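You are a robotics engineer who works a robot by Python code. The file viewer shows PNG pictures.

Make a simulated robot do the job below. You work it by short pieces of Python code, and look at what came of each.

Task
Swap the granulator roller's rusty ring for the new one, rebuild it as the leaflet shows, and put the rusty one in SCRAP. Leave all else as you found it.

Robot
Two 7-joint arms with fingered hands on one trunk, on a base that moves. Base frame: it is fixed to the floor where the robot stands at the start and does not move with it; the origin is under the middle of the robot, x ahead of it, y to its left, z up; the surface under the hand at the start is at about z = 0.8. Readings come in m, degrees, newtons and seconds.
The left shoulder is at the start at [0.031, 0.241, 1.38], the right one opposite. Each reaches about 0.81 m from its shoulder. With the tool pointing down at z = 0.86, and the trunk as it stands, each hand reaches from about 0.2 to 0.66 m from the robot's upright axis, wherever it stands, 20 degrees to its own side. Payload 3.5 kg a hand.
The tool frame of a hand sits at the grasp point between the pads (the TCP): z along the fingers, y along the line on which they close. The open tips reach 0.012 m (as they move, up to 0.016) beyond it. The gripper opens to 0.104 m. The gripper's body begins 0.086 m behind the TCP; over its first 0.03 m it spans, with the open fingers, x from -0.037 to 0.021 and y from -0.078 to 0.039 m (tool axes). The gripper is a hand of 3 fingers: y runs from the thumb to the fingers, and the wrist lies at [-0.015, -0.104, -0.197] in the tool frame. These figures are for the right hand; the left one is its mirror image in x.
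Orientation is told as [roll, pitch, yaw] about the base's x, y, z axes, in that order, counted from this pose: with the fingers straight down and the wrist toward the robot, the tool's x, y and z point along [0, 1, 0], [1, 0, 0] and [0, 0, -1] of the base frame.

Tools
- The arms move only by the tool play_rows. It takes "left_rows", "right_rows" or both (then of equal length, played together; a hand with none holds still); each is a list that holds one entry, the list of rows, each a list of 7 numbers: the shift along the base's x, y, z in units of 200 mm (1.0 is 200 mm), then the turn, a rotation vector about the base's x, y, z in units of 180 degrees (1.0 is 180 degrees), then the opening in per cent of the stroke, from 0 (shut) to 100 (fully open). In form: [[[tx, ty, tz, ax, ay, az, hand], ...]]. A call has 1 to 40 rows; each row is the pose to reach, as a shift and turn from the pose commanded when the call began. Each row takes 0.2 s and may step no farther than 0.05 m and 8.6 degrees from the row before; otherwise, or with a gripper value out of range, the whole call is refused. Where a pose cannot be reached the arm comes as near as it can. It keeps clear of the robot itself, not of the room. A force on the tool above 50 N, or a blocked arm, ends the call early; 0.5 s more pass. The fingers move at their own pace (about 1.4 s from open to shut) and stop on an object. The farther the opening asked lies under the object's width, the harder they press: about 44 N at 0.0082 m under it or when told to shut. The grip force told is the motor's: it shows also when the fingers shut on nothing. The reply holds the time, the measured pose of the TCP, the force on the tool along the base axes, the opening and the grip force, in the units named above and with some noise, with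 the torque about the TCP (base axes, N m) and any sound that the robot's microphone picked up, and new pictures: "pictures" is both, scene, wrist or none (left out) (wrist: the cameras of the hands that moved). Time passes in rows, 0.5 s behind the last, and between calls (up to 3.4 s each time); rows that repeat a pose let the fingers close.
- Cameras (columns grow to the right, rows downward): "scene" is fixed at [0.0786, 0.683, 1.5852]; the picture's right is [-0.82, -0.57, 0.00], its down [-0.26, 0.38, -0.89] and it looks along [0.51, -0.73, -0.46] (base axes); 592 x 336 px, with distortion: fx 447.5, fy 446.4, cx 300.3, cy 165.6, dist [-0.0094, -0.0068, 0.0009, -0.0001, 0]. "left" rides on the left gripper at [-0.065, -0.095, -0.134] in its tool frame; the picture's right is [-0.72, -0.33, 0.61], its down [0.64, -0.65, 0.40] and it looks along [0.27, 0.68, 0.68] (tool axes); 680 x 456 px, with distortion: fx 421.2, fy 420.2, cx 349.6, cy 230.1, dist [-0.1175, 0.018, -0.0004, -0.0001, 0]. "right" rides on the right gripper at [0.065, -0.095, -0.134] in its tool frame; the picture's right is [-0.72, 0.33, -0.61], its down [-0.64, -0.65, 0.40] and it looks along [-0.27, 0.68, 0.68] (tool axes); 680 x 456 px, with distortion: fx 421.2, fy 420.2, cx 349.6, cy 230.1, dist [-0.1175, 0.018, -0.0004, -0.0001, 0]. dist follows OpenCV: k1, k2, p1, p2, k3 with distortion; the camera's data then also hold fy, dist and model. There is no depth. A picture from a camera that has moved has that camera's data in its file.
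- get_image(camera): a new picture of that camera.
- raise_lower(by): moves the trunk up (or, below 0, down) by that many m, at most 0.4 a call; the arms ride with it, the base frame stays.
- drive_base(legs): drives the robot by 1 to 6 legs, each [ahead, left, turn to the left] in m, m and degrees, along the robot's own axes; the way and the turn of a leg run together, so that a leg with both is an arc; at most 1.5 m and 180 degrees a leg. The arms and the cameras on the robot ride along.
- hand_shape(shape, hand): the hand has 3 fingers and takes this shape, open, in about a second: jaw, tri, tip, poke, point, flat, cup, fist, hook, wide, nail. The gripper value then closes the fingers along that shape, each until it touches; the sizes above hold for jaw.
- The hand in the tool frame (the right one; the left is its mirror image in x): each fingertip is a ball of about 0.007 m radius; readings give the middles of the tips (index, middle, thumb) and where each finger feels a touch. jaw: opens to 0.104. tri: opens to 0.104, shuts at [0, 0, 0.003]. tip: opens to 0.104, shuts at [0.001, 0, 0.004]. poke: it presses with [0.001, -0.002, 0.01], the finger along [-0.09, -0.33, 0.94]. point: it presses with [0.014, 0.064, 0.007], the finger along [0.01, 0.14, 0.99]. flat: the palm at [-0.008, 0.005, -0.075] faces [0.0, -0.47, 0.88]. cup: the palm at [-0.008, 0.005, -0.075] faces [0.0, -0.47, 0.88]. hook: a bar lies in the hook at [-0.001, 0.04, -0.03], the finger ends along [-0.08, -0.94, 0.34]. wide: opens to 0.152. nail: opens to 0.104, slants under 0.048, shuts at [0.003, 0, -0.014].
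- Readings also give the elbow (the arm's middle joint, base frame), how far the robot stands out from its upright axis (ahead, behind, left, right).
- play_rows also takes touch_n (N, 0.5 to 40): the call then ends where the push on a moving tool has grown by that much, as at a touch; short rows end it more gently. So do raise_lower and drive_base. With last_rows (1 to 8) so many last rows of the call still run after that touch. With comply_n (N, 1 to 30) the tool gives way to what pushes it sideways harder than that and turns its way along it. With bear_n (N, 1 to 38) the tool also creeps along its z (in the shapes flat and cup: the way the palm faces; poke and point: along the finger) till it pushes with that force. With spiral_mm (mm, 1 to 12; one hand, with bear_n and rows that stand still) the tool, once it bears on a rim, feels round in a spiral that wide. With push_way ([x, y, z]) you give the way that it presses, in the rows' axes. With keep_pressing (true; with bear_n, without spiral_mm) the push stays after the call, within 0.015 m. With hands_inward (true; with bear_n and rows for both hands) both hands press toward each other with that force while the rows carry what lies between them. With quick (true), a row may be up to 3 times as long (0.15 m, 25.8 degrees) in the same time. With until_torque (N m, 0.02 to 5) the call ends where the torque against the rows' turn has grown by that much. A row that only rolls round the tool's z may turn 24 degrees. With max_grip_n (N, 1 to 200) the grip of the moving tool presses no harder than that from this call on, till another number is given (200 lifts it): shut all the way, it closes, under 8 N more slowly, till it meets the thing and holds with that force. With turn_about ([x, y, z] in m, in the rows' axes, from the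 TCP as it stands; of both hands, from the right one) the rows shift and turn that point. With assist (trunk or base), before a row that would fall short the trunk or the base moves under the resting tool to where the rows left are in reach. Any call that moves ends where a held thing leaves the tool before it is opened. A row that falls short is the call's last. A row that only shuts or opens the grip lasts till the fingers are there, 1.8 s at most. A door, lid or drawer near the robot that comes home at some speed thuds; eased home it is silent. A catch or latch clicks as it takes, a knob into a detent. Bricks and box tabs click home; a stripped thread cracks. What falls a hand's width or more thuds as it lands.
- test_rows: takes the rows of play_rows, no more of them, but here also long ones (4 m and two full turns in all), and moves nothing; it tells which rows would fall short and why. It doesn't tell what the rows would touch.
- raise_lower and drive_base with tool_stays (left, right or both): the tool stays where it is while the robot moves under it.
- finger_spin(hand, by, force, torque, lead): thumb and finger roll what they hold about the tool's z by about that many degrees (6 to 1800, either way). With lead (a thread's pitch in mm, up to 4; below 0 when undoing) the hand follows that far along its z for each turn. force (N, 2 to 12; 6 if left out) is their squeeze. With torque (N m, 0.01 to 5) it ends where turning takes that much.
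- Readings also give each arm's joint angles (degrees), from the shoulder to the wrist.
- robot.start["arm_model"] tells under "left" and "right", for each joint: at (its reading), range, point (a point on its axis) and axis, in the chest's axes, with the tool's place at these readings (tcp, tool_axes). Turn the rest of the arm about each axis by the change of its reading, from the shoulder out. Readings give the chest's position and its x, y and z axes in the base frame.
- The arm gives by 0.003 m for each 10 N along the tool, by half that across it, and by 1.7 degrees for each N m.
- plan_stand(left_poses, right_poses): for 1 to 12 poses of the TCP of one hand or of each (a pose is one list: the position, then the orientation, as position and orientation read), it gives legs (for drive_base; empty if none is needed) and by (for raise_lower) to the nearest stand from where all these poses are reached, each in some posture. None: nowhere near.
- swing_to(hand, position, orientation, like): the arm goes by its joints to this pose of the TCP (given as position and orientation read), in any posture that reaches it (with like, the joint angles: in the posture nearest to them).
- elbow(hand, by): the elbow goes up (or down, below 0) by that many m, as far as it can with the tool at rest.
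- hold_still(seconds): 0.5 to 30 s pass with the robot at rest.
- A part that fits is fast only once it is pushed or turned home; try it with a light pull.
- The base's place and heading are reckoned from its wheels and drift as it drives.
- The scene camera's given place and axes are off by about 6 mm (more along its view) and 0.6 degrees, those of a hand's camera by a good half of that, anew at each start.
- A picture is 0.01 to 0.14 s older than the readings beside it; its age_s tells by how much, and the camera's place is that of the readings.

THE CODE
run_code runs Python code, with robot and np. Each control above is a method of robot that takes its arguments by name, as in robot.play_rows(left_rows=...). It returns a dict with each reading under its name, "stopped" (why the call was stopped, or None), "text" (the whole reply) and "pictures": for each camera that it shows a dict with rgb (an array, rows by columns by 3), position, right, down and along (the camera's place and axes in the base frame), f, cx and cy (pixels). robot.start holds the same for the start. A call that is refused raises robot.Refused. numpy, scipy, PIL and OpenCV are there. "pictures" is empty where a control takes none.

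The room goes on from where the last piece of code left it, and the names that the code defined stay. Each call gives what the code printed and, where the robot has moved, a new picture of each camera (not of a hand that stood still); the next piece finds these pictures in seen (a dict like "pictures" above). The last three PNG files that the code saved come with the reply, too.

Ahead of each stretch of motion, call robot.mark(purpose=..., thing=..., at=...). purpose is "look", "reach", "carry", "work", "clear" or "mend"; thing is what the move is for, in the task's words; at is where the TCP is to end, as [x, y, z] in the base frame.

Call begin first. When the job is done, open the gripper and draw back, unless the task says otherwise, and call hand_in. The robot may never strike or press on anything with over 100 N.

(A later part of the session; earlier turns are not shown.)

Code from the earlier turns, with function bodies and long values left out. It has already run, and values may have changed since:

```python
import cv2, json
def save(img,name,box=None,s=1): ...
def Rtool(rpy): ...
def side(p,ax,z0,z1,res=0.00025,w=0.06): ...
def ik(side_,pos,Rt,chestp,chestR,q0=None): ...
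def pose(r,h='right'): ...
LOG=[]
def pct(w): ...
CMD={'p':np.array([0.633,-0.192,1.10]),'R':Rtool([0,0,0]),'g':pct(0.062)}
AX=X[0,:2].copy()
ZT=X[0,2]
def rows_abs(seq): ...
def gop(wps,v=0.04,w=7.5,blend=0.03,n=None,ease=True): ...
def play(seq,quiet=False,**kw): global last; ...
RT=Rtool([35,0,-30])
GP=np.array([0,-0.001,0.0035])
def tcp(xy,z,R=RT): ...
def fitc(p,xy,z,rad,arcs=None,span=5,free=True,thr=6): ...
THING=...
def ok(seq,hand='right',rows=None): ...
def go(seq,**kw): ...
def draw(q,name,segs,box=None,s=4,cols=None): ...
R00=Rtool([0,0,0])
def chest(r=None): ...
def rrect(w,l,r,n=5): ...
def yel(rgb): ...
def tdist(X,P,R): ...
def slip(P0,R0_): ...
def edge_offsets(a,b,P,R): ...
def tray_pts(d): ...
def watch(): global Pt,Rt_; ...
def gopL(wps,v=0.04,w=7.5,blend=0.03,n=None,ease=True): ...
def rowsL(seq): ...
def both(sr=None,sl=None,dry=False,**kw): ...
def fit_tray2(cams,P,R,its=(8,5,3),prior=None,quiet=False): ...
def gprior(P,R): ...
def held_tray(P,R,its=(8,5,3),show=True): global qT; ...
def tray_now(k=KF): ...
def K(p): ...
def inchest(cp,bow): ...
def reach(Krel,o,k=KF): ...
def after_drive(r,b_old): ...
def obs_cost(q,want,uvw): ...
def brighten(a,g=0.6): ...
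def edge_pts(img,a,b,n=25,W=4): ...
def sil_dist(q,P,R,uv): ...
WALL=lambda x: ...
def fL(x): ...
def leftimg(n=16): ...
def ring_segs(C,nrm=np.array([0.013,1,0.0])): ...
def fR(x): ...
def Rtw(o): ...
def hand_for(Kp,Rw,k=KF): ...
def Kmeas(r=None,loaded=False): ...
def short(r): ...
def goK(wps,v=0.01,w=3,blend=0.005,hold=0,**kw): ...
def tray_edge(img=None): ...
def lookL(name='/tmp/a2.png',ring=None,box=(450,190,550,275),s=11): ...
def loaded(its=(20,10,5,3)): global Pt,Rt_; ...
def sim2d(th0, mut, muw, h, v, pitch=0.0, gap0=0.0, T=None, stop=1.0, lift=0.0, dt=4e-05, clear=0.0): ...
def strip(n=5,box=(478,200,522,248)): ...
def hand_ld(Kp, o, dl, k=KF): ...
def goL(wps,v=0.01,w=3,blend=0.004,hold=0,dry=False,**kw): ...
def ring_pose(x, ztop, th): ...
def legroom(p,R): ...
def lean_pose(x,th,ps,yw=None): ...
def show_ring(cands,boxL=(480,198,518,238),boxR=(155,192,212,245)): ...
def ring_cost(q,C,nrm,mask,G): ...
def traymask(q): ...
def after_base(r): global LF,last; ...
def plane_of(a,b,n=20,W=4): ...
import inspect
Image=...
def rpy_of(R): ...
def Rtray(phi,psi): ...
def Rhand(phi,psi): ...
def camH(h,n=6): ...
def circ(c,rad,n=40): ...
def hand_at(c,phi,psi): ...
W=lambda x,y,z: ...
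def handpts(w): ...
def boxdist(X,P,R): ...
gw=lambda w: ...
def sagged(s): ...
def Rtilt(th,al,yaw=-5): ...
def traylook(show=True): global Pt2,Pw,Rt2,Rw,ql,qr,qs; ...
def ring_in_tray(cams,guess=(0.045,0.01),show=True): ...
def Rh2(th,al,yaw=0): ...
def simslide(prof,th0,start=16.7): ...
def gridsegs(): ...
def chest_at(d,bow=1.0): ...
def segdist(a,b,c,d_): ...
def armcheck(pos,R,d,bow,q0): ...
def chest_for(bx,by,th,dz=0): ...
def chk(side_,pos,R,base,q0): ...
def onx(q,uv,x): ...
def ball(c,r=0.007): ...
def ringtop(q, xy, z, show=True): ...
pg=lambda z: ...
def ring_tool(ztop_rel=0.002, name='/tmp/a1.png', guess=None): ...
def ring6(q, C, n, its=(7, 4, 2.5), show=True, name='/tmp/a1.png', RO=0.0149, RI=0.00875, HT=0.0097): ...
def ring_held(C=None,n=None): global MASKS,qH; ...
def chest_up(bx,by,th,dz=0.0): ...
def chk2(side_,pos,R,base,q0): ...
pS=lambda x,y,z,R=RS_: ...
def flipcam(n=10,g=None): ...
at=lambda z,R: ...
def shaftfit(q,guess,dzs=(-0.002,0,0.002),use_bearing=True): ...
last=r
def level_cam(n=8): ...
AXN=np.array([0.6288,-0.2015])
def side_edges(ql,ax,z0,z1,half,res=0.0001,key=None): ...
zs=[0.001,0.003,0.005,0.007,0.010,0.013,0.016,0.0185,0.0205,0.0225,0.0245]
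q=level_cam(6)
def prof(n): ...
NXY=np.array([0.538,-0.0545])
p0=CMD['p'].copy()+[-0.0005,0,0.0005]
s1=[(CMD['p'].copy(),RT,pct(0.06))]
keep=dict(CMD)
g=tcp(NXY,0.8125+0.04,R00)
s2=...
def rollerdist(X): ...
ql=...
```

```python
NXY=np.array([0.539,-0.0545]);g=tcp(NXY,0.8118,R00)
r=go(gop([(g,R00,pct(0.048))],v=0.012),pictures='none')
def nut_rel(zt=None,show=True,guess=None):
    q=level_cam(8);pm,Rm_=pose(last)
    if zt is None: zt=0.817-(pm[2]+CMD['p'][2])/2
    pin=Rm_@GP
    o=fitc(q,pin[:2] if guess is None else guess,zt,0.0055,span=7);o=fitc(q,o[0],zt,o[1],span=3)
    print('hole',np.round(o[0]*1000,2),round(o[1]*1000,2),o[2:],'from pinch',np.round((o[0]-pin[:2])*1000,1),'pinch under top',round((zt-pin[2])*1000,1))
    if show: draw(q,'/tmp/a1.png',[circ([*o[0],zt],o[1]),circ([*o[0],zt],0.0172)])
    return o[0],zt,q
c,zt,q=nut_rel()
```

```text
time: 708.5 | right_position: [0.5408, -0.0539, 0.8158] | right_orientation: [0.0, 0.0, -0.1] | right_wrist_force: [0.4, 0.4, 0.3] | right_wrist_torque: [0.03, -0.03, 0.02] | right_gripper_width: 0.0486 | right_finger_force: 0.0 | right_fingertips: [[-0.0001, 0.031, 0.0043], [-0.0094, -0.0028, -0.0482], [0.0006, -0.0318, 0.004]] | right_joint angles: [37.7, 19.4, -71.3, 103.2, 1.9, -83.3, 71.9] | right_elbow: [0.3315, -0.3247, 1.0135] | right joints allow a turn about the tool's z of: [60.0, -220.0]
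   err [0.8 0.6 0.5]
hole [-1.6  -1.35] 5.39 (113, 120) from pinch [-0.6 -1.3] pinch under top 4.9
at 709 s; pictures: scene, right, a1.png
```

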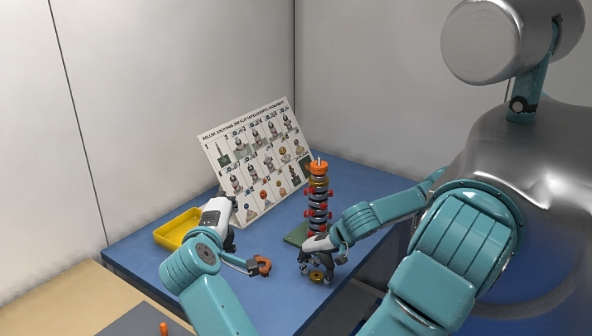

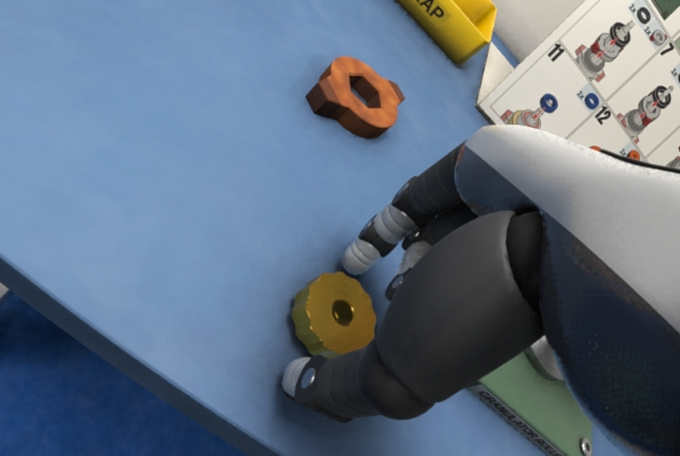

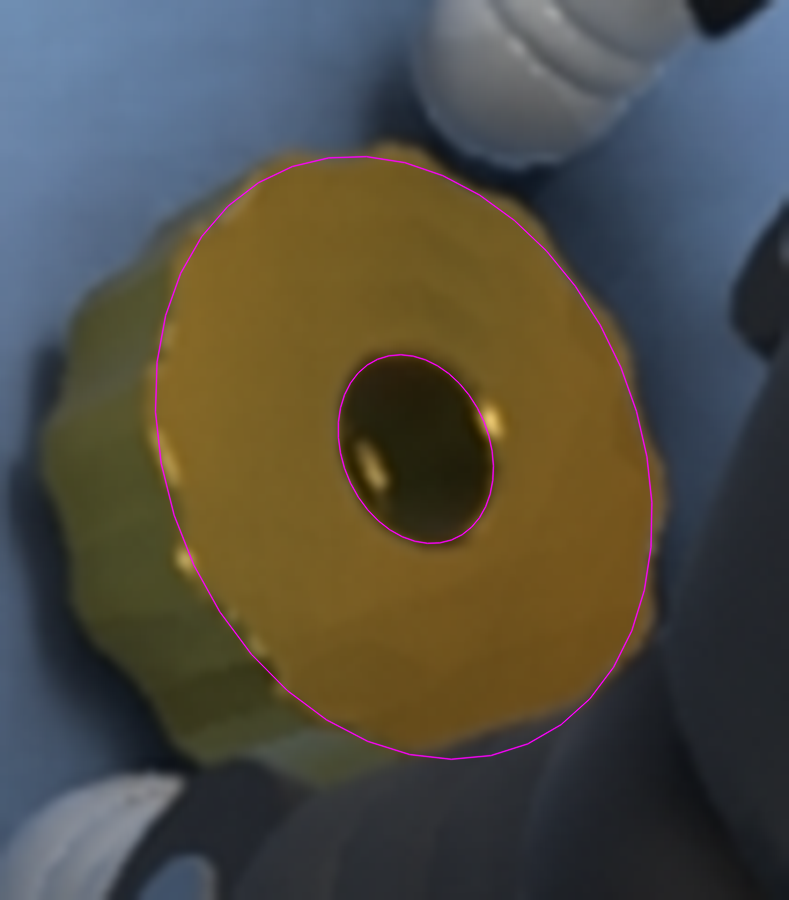

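```python
p=CMD['p']+[-0.0003,-0.0013,-0.0005]
r=play([(p,R00,0.0)]*4,max_grip_n=10,pictures='none')
c,zt,q=nut_rel();NUT0=q['rgb'].copy();NTOP=pose(last)[1].T@np.r_[c,zt]
AXN=np.array([0.6303,-0.2008])
g=np.array([AXN[0]-c[0],AXN[1]-c[1],ZT+0.009+0.0165-zt])
seq=gop([(p+[0.0,0,0.06],None,0),(np.array([0.565,-0.10,1.06]),R00,0),(g+[-0.025,0.04,0.008],R00,0),(g+[0,0,0.001],None,0)],blend=[0.03,0.04,0.025],v=0.034)+[(g,R00,0)]
nutpts=np.array([[0.018*np.cos(a),0.018*np.sin(a),0.012] for a in np.linspace(0,6.28,12)]+[[0,0,0.016]])
print(len(seq),[int(1000*rollerdist(p_+np.vstack([handpts(0.03),nutpts])@R.T)) for p_,R,g_ in seq])
if r['right_finger_force']>6 and ok(seq):
    robot.mark(purpose='carry',thing='nut',at=[float(g[0]),float(g[1]),1.063])
    r=play(seq,pictures='none')
    ql=camH('left',12);Image.fromarray(side(ql,AXN,1.02,1.12,0.00015,0.05)).save('/tmp/a2.png')
    c2,zt2,q=nut_rel(zt,guess=c)
```

```text
time: 709.8 | right_position: [0.5415, -0.0538, 0.8131] | right_orientation: [0.0, 0.0, -0.1] | right_wrist_force: [0.1, 0.2, 0.7] | right_mean force: [-0.09, -0.21, 0.09] | right_wrist_torque: [-0.01, -0.02, 0.02] | right_gripper_width: 0.0313 | right_finger_force: 9.6 | right_fingertips: [[0.0001, 0.0215, 0.0038], [-0.0087, -0.003, -0.0496], [0.0006, -0.0234, 0.0033]] | right_touch: [[-0.0005, 0.0165, 0.0042], -, [-0.0001, -0.0179, 0.0038]] | right_joint angles: [37.6, 19.5, -71.2, 103.0, 1.9, -83.0, 71.9] | right_elbow: [0.3298, -0.3248, 1.0114] | right joints allow a turn about the tool's z of: [60.0, -220.0]
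   err [ 1.8  2.  -1.7]
hole [-1.8  -0.39] 5.33 (110, 120) from pinch [-0.8 -0.4] pinch under top 6.5
14 [63, 63, 60, 52, 46, 58, 56, 65, 47, 34, 16, 8, 7, 6]
time: 713.1 | right_position: [0.6342, -0.1987, 1.0864] | right_orientation: [0.0, 0.1, -0.1] | right_wrist_force: [0.8, 0.6, -1.2] | right_wrist_torque: [-0.02, 0.05, -0.01] | right_gripper_width: 0.029 | right_finger_force: 10.4 | right_fingertips: [[0.0001, 0.0215, 0.0038], [-0.009, -0.0023, -0.0584], [-0.0008, -0.0228, 0.003]] | right_touch: [[-0.0003, 0.0168, 0.0036], -, [0.0001, -0.0178, 0.003]] | right_joint angles: [69.8, 39.7, -51.7, 113.4, 46.2, -97.3, 54.3] | right_elbow: [0.3965, -0.4313, 1.1606] | right joints allow a turn about the tool's z of: [150.0, -160.0]
   err [2.1 1.7 1.2]
hole [-1.63 -0.63] 5.36 (105, 120) from pinch [-0.6 -0.6] pinch under top 6.5
at 713 s; pictures: scene, right, a2.png, a1.png
```

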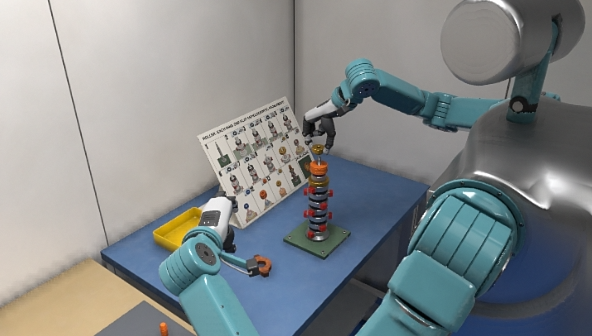

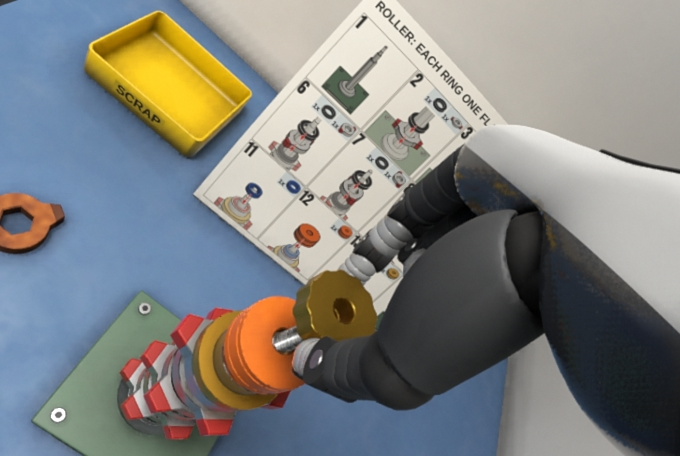

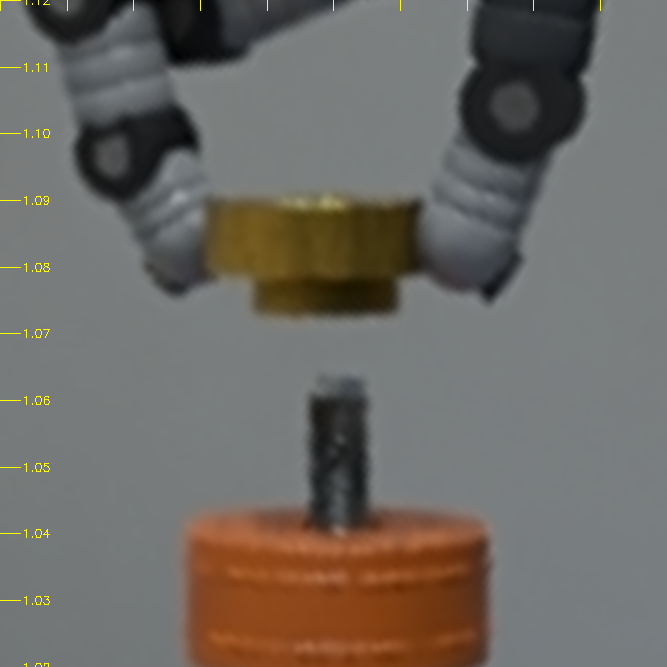

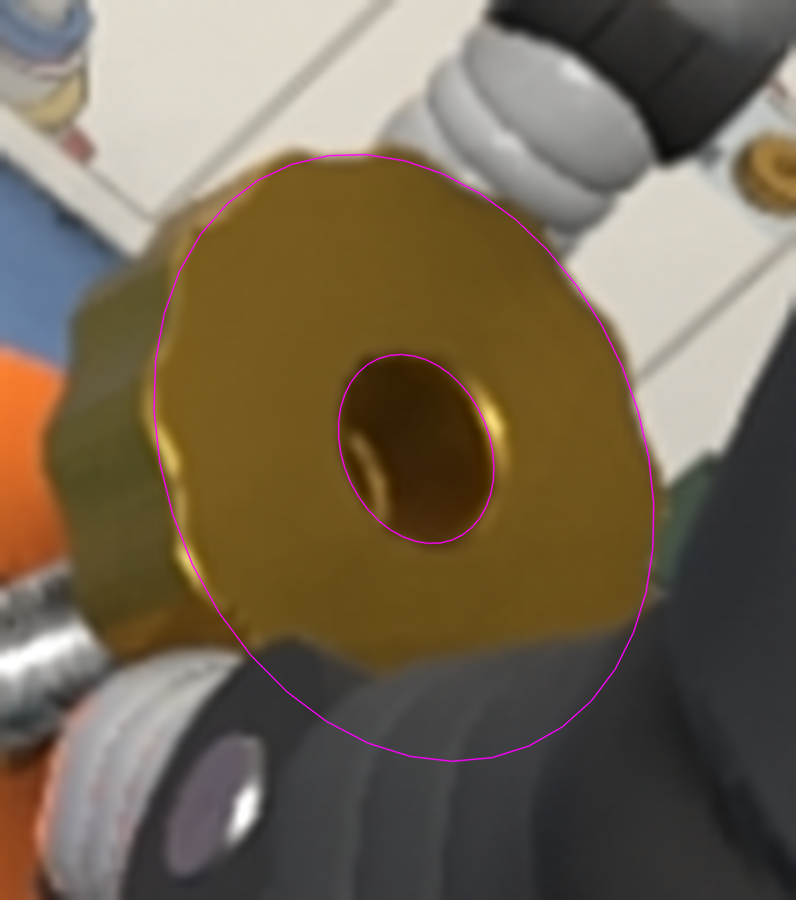

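```python
def nut_align(znut_top,show=True):
    q=level_cam(10);pm,Rm_=pose(last);ql=camH('left',12)
    zt=(Rm_@NTOP)[2]
    o=fitc(q,(Rm_@NTOP)[:2],zt,0.0054,span=3)
    zw=zt-(znut_top-1.0405)
    ow=fitc(q,o[0]+[-0.001,-0.001],zw,0.023,[(-5,75),(150,215)],span=6,free=False);oh=fitc(q,ow[0],zw,0.0064,[(30,220)],span=3,free=False)
    u=o[0]-q['position'][:2];u/=np.linalg.norm(u);lat=np.array([-u[1],u[0]])
    dl=[(ow[0]-o[0])@lat,(oh[0]-o[0])@lat]
    v=AXN-ql['position'][:2];v/=np.linalg.norm(v);ex=np.array([v[1],-v[0]])
    zb=znut_top-0.0168
    hub=side_edges(ql,AXN,zb+0.001,zb+0.0042,0.011);th=side_edges(ql,AXN,1.045,1.058,0.0047);wh=side_edges(ql,AXN,1.026,1.036,0.023)
    d=np.linalg.solve(np.array([lat,ex]),[np.mean(dl),(th[0]-hub[0])/1000])
    print('nut',np.round(o[0]*1000,2),'wheel',np.round(ow[0]*1000,2),ow[2:],'bore',np.round(oh[0]*1000,2),oh[2:],'lat',np.round(np.array(dl)*1000,2),'left: hub',hub,'thread',th,'wheel',wh,'-> move',np.round(d*1000,2))
    if show: draw(q,'/tmp/a1.png',[circ([*o[0],zt],o[1]),circ([*ow[0],zw],0.023),circ([*oh[0],zw],0.0064)])
    return d
dN=nut_align(1.0898)
```

```text
nut [-1.63 -0.64] wheel [-2.88 -2.02] (40, 49) bore [-2.29 -1.97] (36, 64) lat [-1.85 -1.47] left: hub (np.float64(-1.18), np.float64(21.65)) thread (np.float64(0.76), np.float64(8.45)) wheel (np.float64(0.64), np.float64(45.14)) -> move [-1.78 -0.78]
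at 713 s; pictures: a1.png
```

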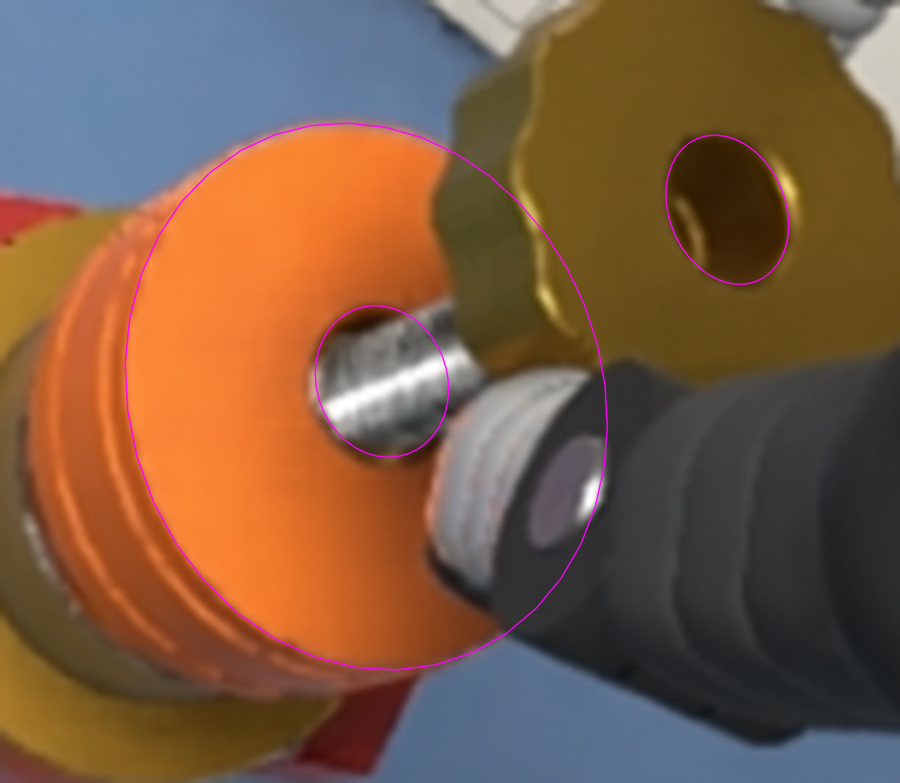

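```python
p0=CMD['p']+[-0.0014,-0.0006,0]
r=go([(p0+[0,0,-0.003],R00,0.0),(p0+[0,0,-0.0062],R00,0.0),(p0+[0,0,-0.0072],R00,0.0)],pictures='none')
ql=camH('left',12);im=side(ql,AXN,1.02,1.12,0.00015,0.05);Image.fromarray(im).save('/tmp/a2.png')
def nut_top(ql):
    im=side(ql,AXN,1.046,1.10,0.0001,0.03).astype(float)
    y=np.clip(im[...,1]-im[...,2]-12,0,18);pr=np.c_[y[:,150:180],y[:,420:450]].mean(1);pr[:5]=0
    return 1.10-(pr*np.arange(len(pr))).sum()/pr.sum()*0.0001
zc=nut_top(ql);print('knurl centre',zc)
dN=nut_align(zc+0.0058)
```

```text
time: 714.0 | right_position: [0.6311, -0.2012, 1.0781] | right_orientation: [0.0, 0.0, -0.1] | right_wrist_force: [0.1, -0.2, 0.0] | right_wrist_torque: [0.03, -0.02, 0.01] | right_gripper_width: 0.029 | right_finger_force: 10.5 | right_fingertips: [[0.0001, 0.0215, 0.0038], [-0.009, -0.0023, -0.0584], [-0.0008, -0.0228, 0.003]] | right_touch: [[0.0001, 0.0172, 0.0033], -, [0.0006, -0.0187, 0.0039]] | right_joint angles: [69.7, 40.8, -53.2, 114.1, 46.2, -95.9, 55.3] | right_elbow: [0.3931, -0.4342, 1.1595] | right joints allow a turn about the tool's z of: [140.0, -190.0]
   err [ 0.4 -0.2  0.1]
knurl centre 1.0760986066165104
nut [-1.52 -0.94] wheel [-0.46 -0.01] (39, 49) bore [-0.68  0.1 ] (44, 64) lat [1.38 1.34] left: hub (np.float64(1.58), np.float64(21.76)) thread (np.float64(0.8), np.float64(8.6)) wheel (np.float64(0.62), np.float64(45.18)) -> move [0.31 1.44]
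at 714 s; pictures: scene, right, a2.png, a1.png
```

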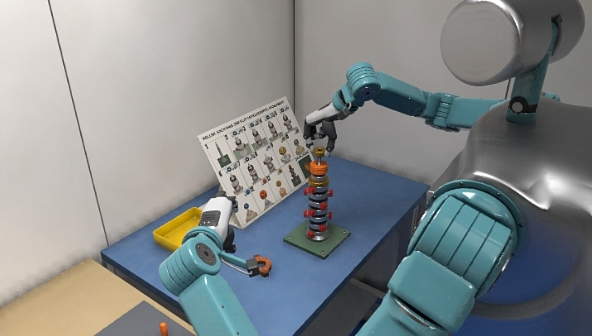

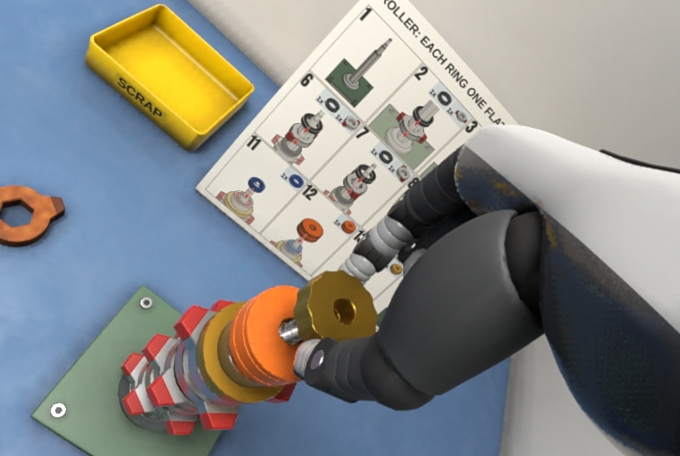

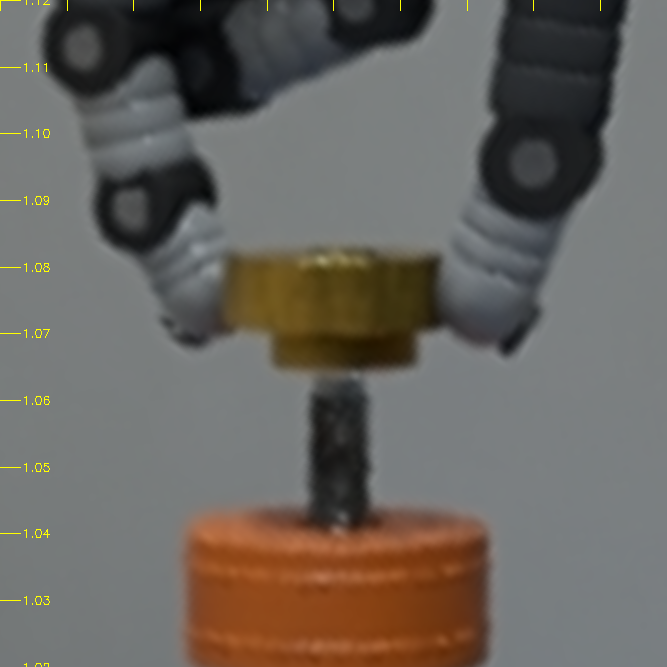

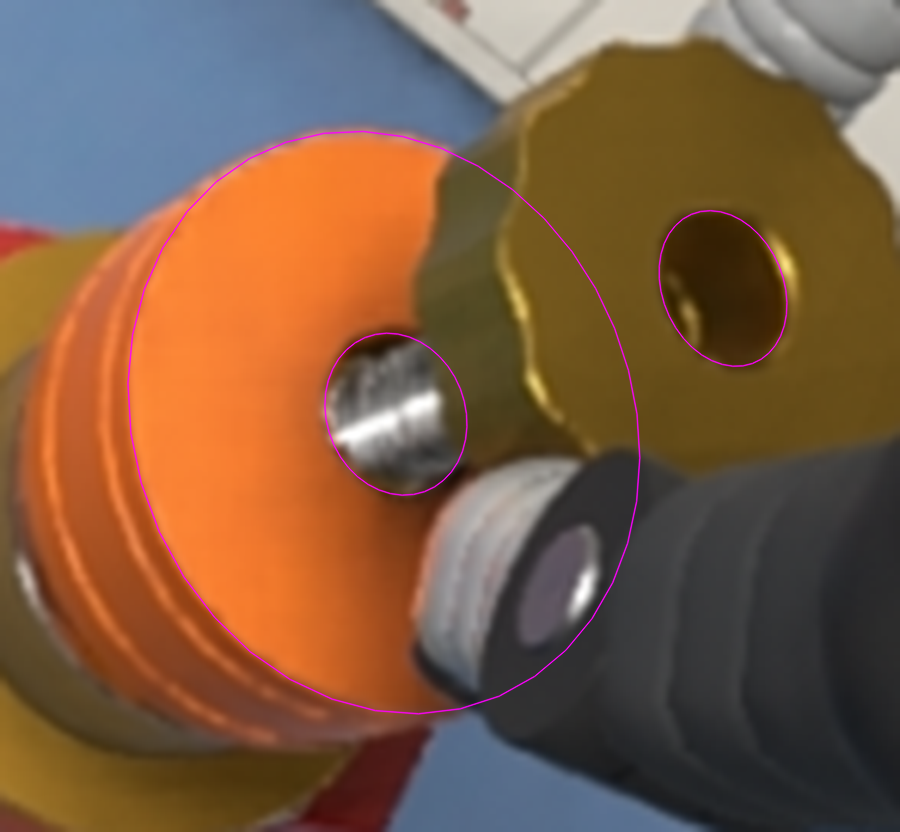

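```python
p0=CMD['p']+[0.0006,0.0011,0]
zs=[0.0005,0.002,0.004,0.006,0.009,0.012,0.0145,0.0165,0.0185,0.0205,0.0225]
r=go([(p0-[0,0,z],R00,0.0) for z in zs],touch_n=4,pictures='none')
ql=camH('left',12);im=side(ql,AXN,1.02,1.12,0.00015,0.05);Image.fromarray(im).save('/tmp/a2.png')
zc=nut_top(ql);print('knurl centre',zc)
q=level_cam(8);save(q['rgb'],'/tmp/a1.png',box=(260,240,410,390),s=5)
```

```text
time: 716.9 | right_position: [0.6331, -0.2009, 1.0602] | right_orientation: [0.0, 0.0, -0.1] | right_wrist_force: [-0.3, -0.5, 1.1] | right_wrist_torque: [0.01, -0.03, 0.01] | right_gripper_width: 0.0289 | right_finger_force: 9.6 | right_fingertips: [[0.0001, 0.0215, 0.0038], [-0.009, -0.0023, -0.0584], [-0.0013, -0.0247, 0.003]] | right_touch: [[-0.0001, 0.0161, 0.0044], -, [-0.001, -0.0183, 0.0033]] | right_joint angles: [67.4, 41.0, -54.0, 114.0, 44.1, -93.9, 55.6] | right_elbow: [0.3866, -0.4337, 1.1537] | right joints allow a turn about the tool's z of: [140.0, -190.0] | stopped in row 11 (right hand): the force on the tool changed by as much as was asked; the commanded pose now lies on the row's line, as far along as the tool got
STOPPED at [ 0.6313 -0.1999  1.0602] off line 0.0021
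knurl centre 1.057968686752047
at 717 s; pictures: scene, right, a2.png, a1.png
```

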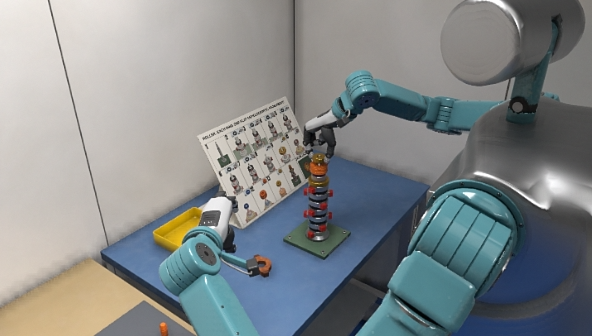

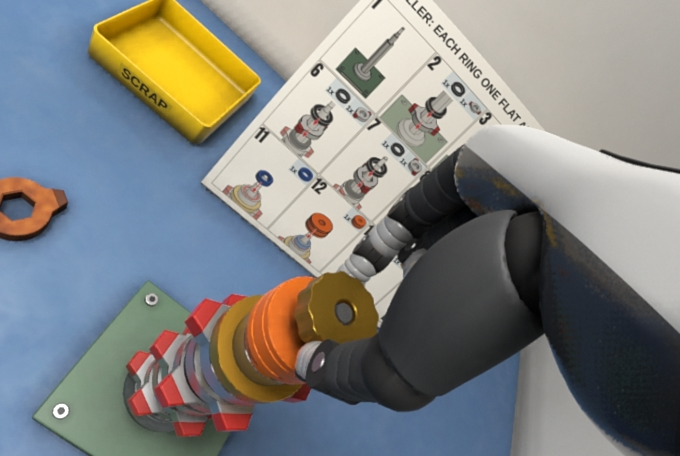

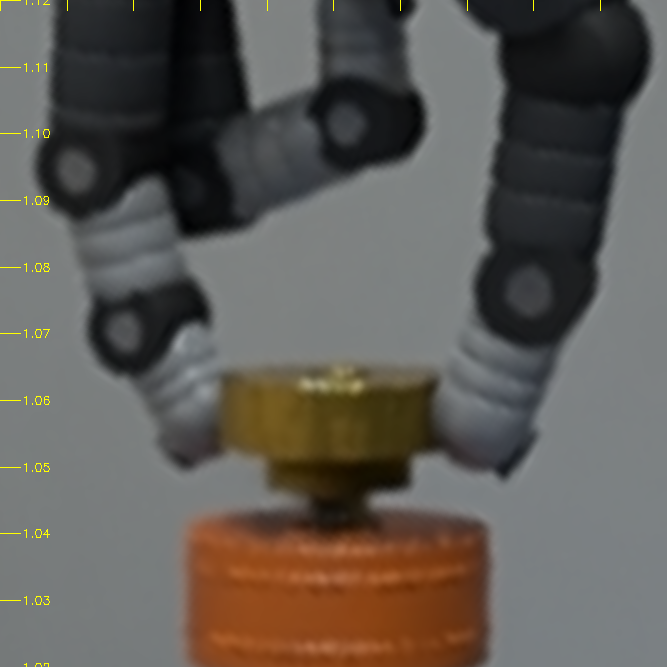

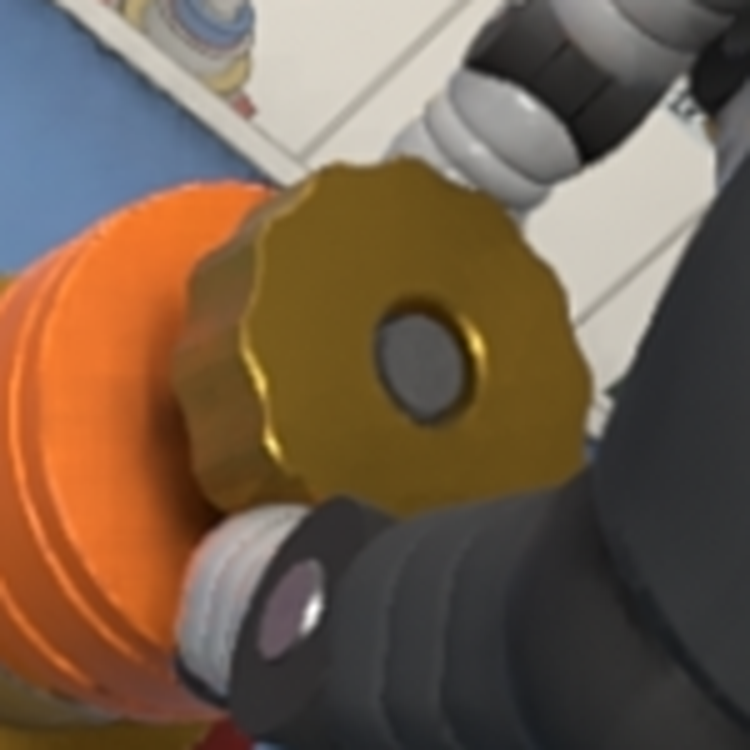

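```python
AXS=np.array([0.6302,-0.2006]);NOFF=np.array([-0.0003,-0.0012,0])
def nutpose(yaw,z):
    R=Rtool([0,0,yaw]);return np.array([AXS[0],AXS[1],z])-R@NOFF,R
def stroke(y0,y1,z0,z1,g,step=22.0):
    n=int(np.ceil(abs(y1-y0)/step+1.3));out=[]
    for u in prof(max(n,4)):
        p,R=nutpose(y0+(y1-y0)*u,z0+(z1-z0)*u);out.append((p,R,g))
    return out
for y1 in (-75,-90,-105,-120,-140):
    print(y1,robot.test_rows(right_rows=[rows_abs(stroke(0,y1,1.06,1.059,0.))])['text'].split('\n')[0][:200])
for y1 in (120,135,150,165):
    print(y1,robot.test_rows(right_rows=[rows_abs(stroke(0,y1,1.06,1.059,0.))])['text'].split('\n')[0][:200])
cp,cR=chest();q=np.array(last['right_joint angles'])
for y in (0,-30,-60,-90,-120):
    q,e,el=ik('right',*nutpose(y,1.06),cp,cR,q);print(y,np.round(q),round(e,1),np.round(el,2))
q=np.array(last['right_joint angles'])
for y in (30,60,90,120,150):
    q,e,el=ik('right',*nutpose(y,1.06),cp,cR,q);print(y,np.round(q),round(e,1),np.round(el,2))
```

```text
-75 every row is in reach
-90 every row is in reach
-105 every row is in reach
-120 every row is in reach
-140 every row is in reach
120 every row is in reach
135 every row is in reach
150 every row is in reach
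165 every row is in reach
0 [ 78.  46. -68. 115.  50. -87.  62.] 0.0 [ 0.39 -0.45  1.19]
-30 [100.  38. -95. 111.  56. -95. 101.] 0.0 [ 0.42 -0.42  1.27]
-60 [ 115.   24. -115.   99.   77.  -96.  131.] 0.0 [ 0.44 -0.35  1.34]
-90 [ 117.   14. -122.   82.   96. -100.  149.] 0.0 [ 0.45 -0.3   1.35]
-120 [ 113.    8. -125.   63.  112. -107.  164.] 0.0 [ 0.46 -0.27  1.33]
30 [ 73.  50. -60. 110.  65. -72.  25.] 0.0 [ 0.37 -0.47  1.19]
60 [ 80.  50. -67.  97.  92. -66. -17.] 0.0 [ 0.37 -0.47  1.21]
90 [ 83.  42. -69.  80. 109. -79. -55.] 0.0 [ 0.4  -0.44  1.21]
120 [ 91.  32. -80.  61. 120. -95. -89.] 0.0 [ 0.44 -0.39  1.24]
150 [  97.   19.  -93.   43.  124. -110. -121.] 0.0 [ 0.46 -0.32  1.26]
at 717 s; pictures: scene
```

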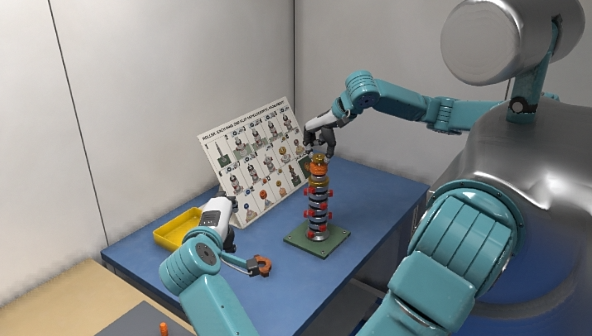

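```python
robot.mark(purpose='work',thing='nut',at=[0.631,-0.2,1.055])
seq=stroke(0,-115,1.0598,1.0590,0.,step=16)
r=go(seq,bear_n=3,until_torque=0.25,pictures='none')
ql=camH('left',12);im=side(ql,AXN,1.02,1.12,0.00015,0.05);Image.fromarray(im).save('/tmp/a2.png')
q=level_cam(8);save(q['rgb'],'/tmp/a1.png',box=(260,240,410,390),s=5)
def nut_depth(show=False):
    # shaft tip against the nut's top, from the offset of the two circles in the hand camera
    q=level_cam(10);pm,Rm_=pose(last);c=(Rm_@NOFF)[:2];zt=0.0035
    ot=fitc(q,c,zt,0.004,span=5);return ot
print(r['text'].split('\n')[-1])
```

```text
time: 719.1 | right_position: [0.6319, -0.2026, 1.0593] | right_orientation: [-0.1, 0.1, -115.2] | right_wrist_force: [0.4, -2.2, 1.7] | right_wrist_torque: [-0.03, 0.01, 0.02] | right_gripper_width: 0.0281 | right_finger_force: 9.5 | right_fingertips: [[0.0, 0.0221, 0.0048], [-0.009, -0.0023, -0.0584], [0.0013, -0.0227, 0.0035]] | right_touch: [[-0.0007, 0.0167, 0.0029], -, [0.0006, -0.0166, 0.0034]] | right_joint angles: [104.8, 12.8, -106.8, 65.5, 94.8, -116.4, 163.5] | right_elbow: [0.4632, -0.2937, 1.2949] | right joints allow a turn about the tool's z of: [30.0, -310.0]
   err [ 1.9 -0.8  0.3]
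chest axes: [[0.9958, -0.0037, -0.0918], [0.0037, 1.0, 0.0003], [0.0918, -0.0006, 0.9958]]
at 719 s; pictures: scene, right, a2.png, a1.png
```

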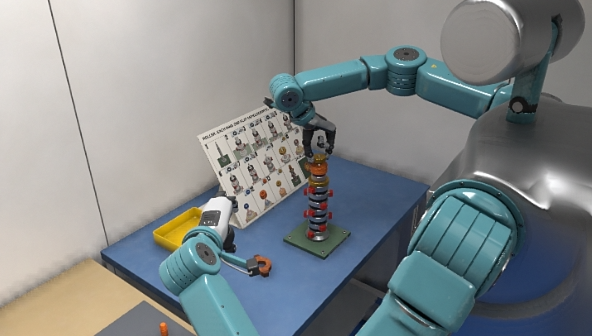

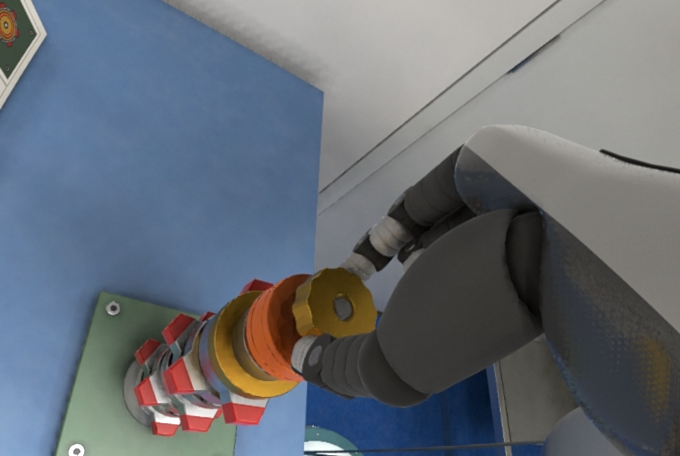

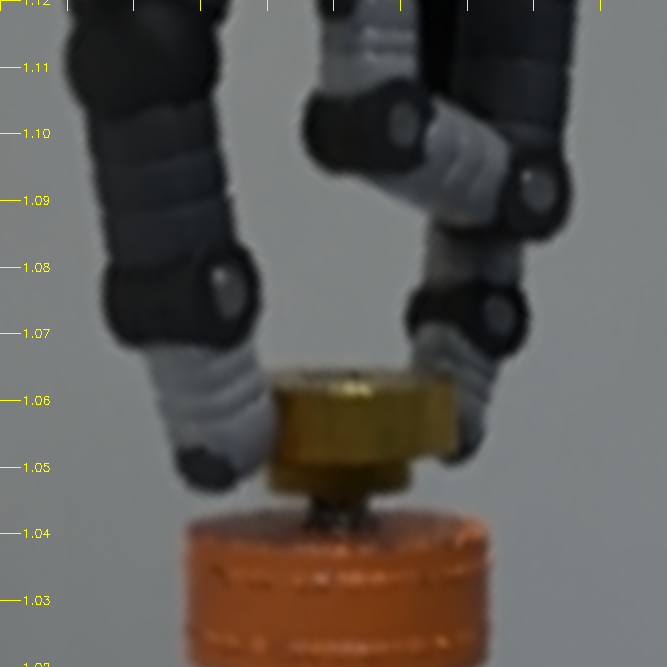

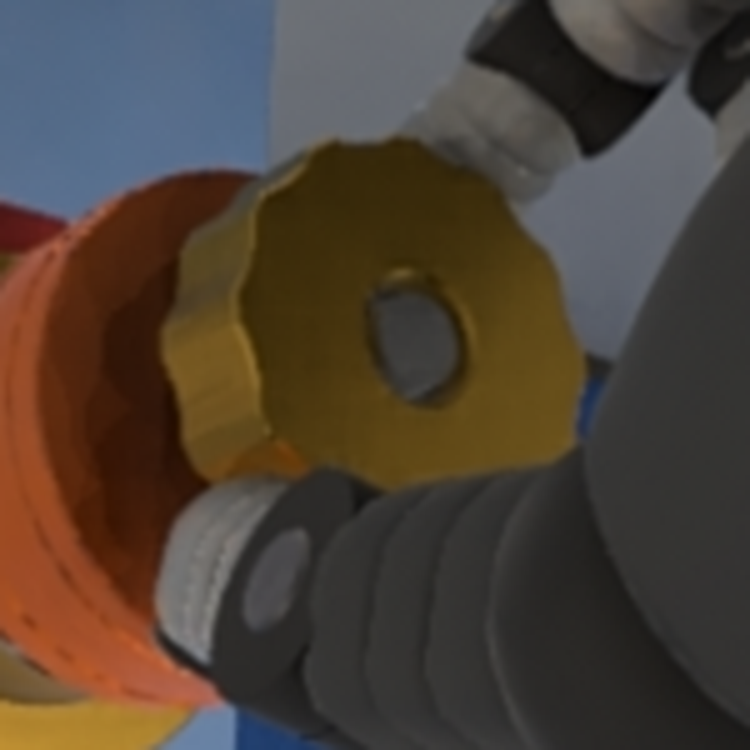

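```python
GO=pct(0.05);NZ=1.0575;TURNED=115
def nut_view(name='/tmp/a2.png'):
    ql=camH('left',12);im=side(ql,AXN,1.03,1.08,0.0001,0.035);Image.fromarray(im).save(name)
    a=cv2.GaussianBlur(im.astype(np.float32),(0,0),2)[:,330:390].mean(1)
    br=np.clip((a[:,1]-a[:,2])/(a[:,1]+1)/0.35,0,1)*(a[:,0]<1.5*a[:,1]);rows=np.nonzero(br[:385]>0.5)[0]
    print('brass from %.4f to %.4f'%(1.08-rows.min()*1e-4,1.08-rows.max()*1e-4)) if len(rows) else None
def cycle(y1=-115,y0=145,grip=10,tq=0.25,bear=2.5,step=22):
    global NZ,TURNED
    yaw=rpy_of(CMD['R'])[2];zt=NZ+0.004
    p,R=CMD['p'].copy(),CMD['R']
    bk=stroke(yaw,y0,p[2],zt,GO);d0=p-nutpose(yaw,p[2])[0];bk=[(a+d0*(1-(i+1)/len(bk)),b,c) for i,(a,b,c) in enumerate(bk)]
    r=go([(p,R,GO)]+bk,quiet=True,pictures='none')
    if r['stopped']: print(r['text']);return r
    pm=pose(r)[0]
    r=play([(CMD['p'].copy(),CMD['R'],0.0)],max_grip_n=grip,quiet=True,pictures='none')
    print('gripped',r['time'],r['right_gripper_width'],r['right_finger_force'],r['right_mean force'] if 'right_mean force' in r else r['right_wrist_force'],r['right_position'],r['right_orientation'])
    dz=(y1-y0)/360*0.0015
    r=go(stroke(y0,y1,zt,zt+dz,0.,step=step),bear_n=bear,until_torque=tq,pictures='none')
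    done=y0-((r['right_orientation'][2]+200)%360-200);TURNED+=done;NZ-=done/360*0.0015
    print('turned',round(done),'in all',round(TURNED/360,2),'turns; expected knurl centre',round(NZ,4),r.get('sound'));return r
r=cycle();nut_view()
q=level_cam(8);save(q['rgb'],'/tmp/a1.png',box=(260,240,410,390),s=5)
```

```text
err [0.9 0.5 0.2]
   err [ 2.   1.6 -0.2]
gripped 726.2 0.0297 9.7 [0.15, 0.43, 0.03] [0.631, -0.1986, 1.0613] [-0.1, 0.2, 145.1]
time: 729.4 | right_position: [0.6287, -0.2017, 1.0598] | right_orientation: [-0.1, 0.1, -114.9] | right_wrist_force: [-4.4, -0.7, 3.5] | right_wrist_torque: [-0.04, 0.0, 0.02] | right_gripper_width: 0.0282 | right_finger_force: 10.1 | right_fingertips: [[0.0, 0.0208, 0.0037], [-0.0079, -0.002, -0.0581], [0.0011, -0.0226, 0.0032]] | right_touch: [[0.0013, 0.017, 0.0035], -, [0.0017, -0.0183, 0.0024]] | right_joint angles: [104.8, 13.1, -106.7, 66.1, 94.8, -116.4, 163.7] | right_elbow: [0.46, -0.2946, 1.2946] | right joints allow a turn about the tool's z of: [30.0, -310.0]
   err [-1.3  0.1 -0.6]
turned 260 in all 1.04 turns; expected knurl centre 1.0564 None
brass from 1.0620 to 1.0416
at 729 s; pictures: scene, a2.png, a1.png
```

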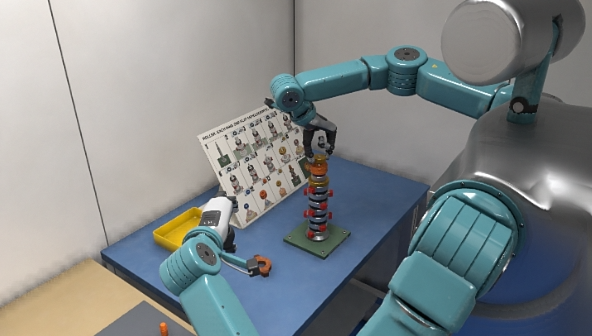

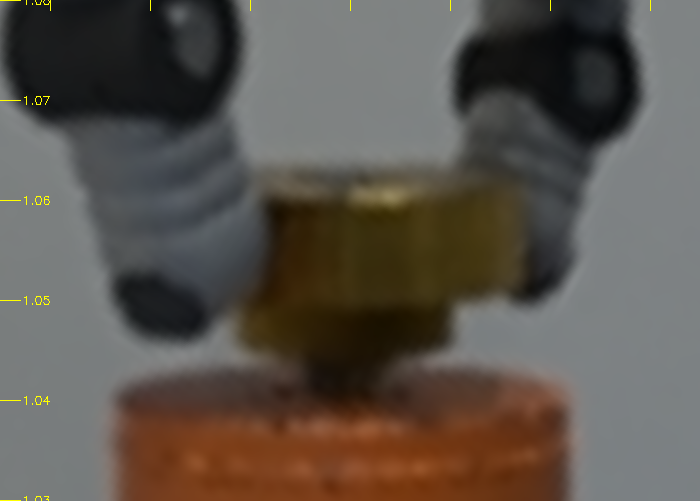

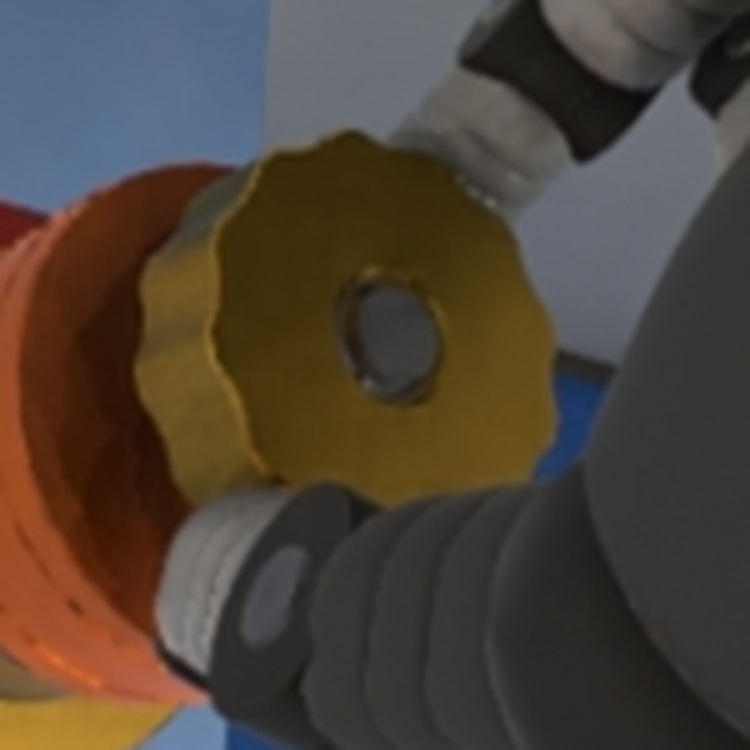

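```python
for i in range(3):
    r=cycle()
    if r['stopped']: break
nut_view()
q=level_cam(8);save(q['rgb'],'/tmp/a1.png',box=(260,240,410,390),s=5)
```

```text
err [ 0.1  1.8 -2.6]
   err [ 0.6  1.5 -2.6]
gripped 736.0 0.0281 9.7 [-0.28, 0.3, 0.01] [0.6296, -0.1987, 1.0578] [0.3, 0.1, 144.8]
time: 739.2 | right_position: [0.6304, -0.2015, 1.057] | right_orientation: [0.2, 0.1, -115.1] | right_wrist_force: [-2.9, -2.9, 2.6] | right_wrist_torque: [-0.07, 0.07, 0.05] | right_gripper_width: 0.0277 | right_finger_force: 10.3 | right_fingertips: [[-0.0008, 0.0199, 0.0033], [-0.0077, -0.0024, -0.059], [0.001, -0.0241, 0.0025]] | right_touch: [[0.0004, 0.0152, 0.0035], -, [0.0013, -0.0194, 0.0024]] | right_joint angles: [104.5, 13.2, -106.4, 66.3, 94.3, -116.4, 164.0] | right_elbow: [0.4629, -0.2939, 1.2914] | right joints allow a turn about the tool's z of: [30.0, -310.0]
   err [ 0.4  0.3 -2.3]
turned 260 in all 1.76 turns; expected knurl centre 1.0553 None
   err [ 0.7  1.8 -3.5]
   err [ 1.2  1.8 -3.4]
gripped 746.6 0.0327 10.2 [0.43, 0.01, -0.01] [0.6302, -0.1984, 1.0559] [-0.1, -0.2, 144.9]
time: 749.9 | right_position: [0.6304, -0.2017, 1.0565] | right_orientation: [-0.2, 0.0, -115.3] | right_wrist_force: [-3.8, -1.9, 0.7] | right_wrist_torque: [-0.05, 0.0, 0.05] | right_gripper_width: 0.0305 | right_finger_force: 9.5 | right_fingertips: [[-0.0003, 0.0211, 0.0042], [-0.0084, -0.003, -0.0581], [0.0009, -0.0231, 0.003]] | right_touch: [[0.0012, 0.0171, 0.0041], -, [0.0028, -0.0182, 0.0028]] | right_joint angles: [104.6, 13.1, -106.7, 66.2, 94.7, -116.4, 164.0] | right_elbow: [0.4633, -0.2915, 1.2935] | right joints allow a turn about the tool's z of: [30.0, -310.0]
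   err [ 0.4  0.1 -1.8]
turned 260 in all 2.49 turns; expected knurl centre 1.0542 None
   err [ 1.   1.8 -4.6]
   err [ 1.1  1.9 -4.6]
gripped 756.8 0.0294 9.7 [-0.18, 0.43, 0.03] [0.6301, -0.1983, 1.0536] [0.0, 0.0, 144.8]
time: 760.1 | right_position: [0.6293, -0.202, 1.0535] | right_orientation: [0.1, -0.1, -115.4] | right_wrist_force: [-2.4, -4.5, 2.4] | right_wrist_torque: [-0.08, 0.05, 0.0] | right_gripper_width: 0.0258 | right_finger_force: 9.7 | right_fingertips: [[-0.0015, 0.0198, 0.0045], [-0.0089, -0.0017, -0.0586], [0.0005, -0.0234, 0.0031]] | right_touch: [[0.0, 0.0156, 0.0043], -, [0.0009, -0.0199, 0.0032]] | right_joint angles: [103.9, 13.1, -106.2, 65.9, 93.9, -116.5, 164.1] | right_elbow: [0.466, -0.2951, 1.2863] | right joints allow a turn about the tool's z of: [30.0, -310.0]
   err [-0.7 -0.2 -3.7]
turned 260 in all 3.21 turns; expected knurl centre 1.0532 None
brass from 1.0589 to 1.0456
at 760 s; pictures: scene, right, a2.png, a1.png
```

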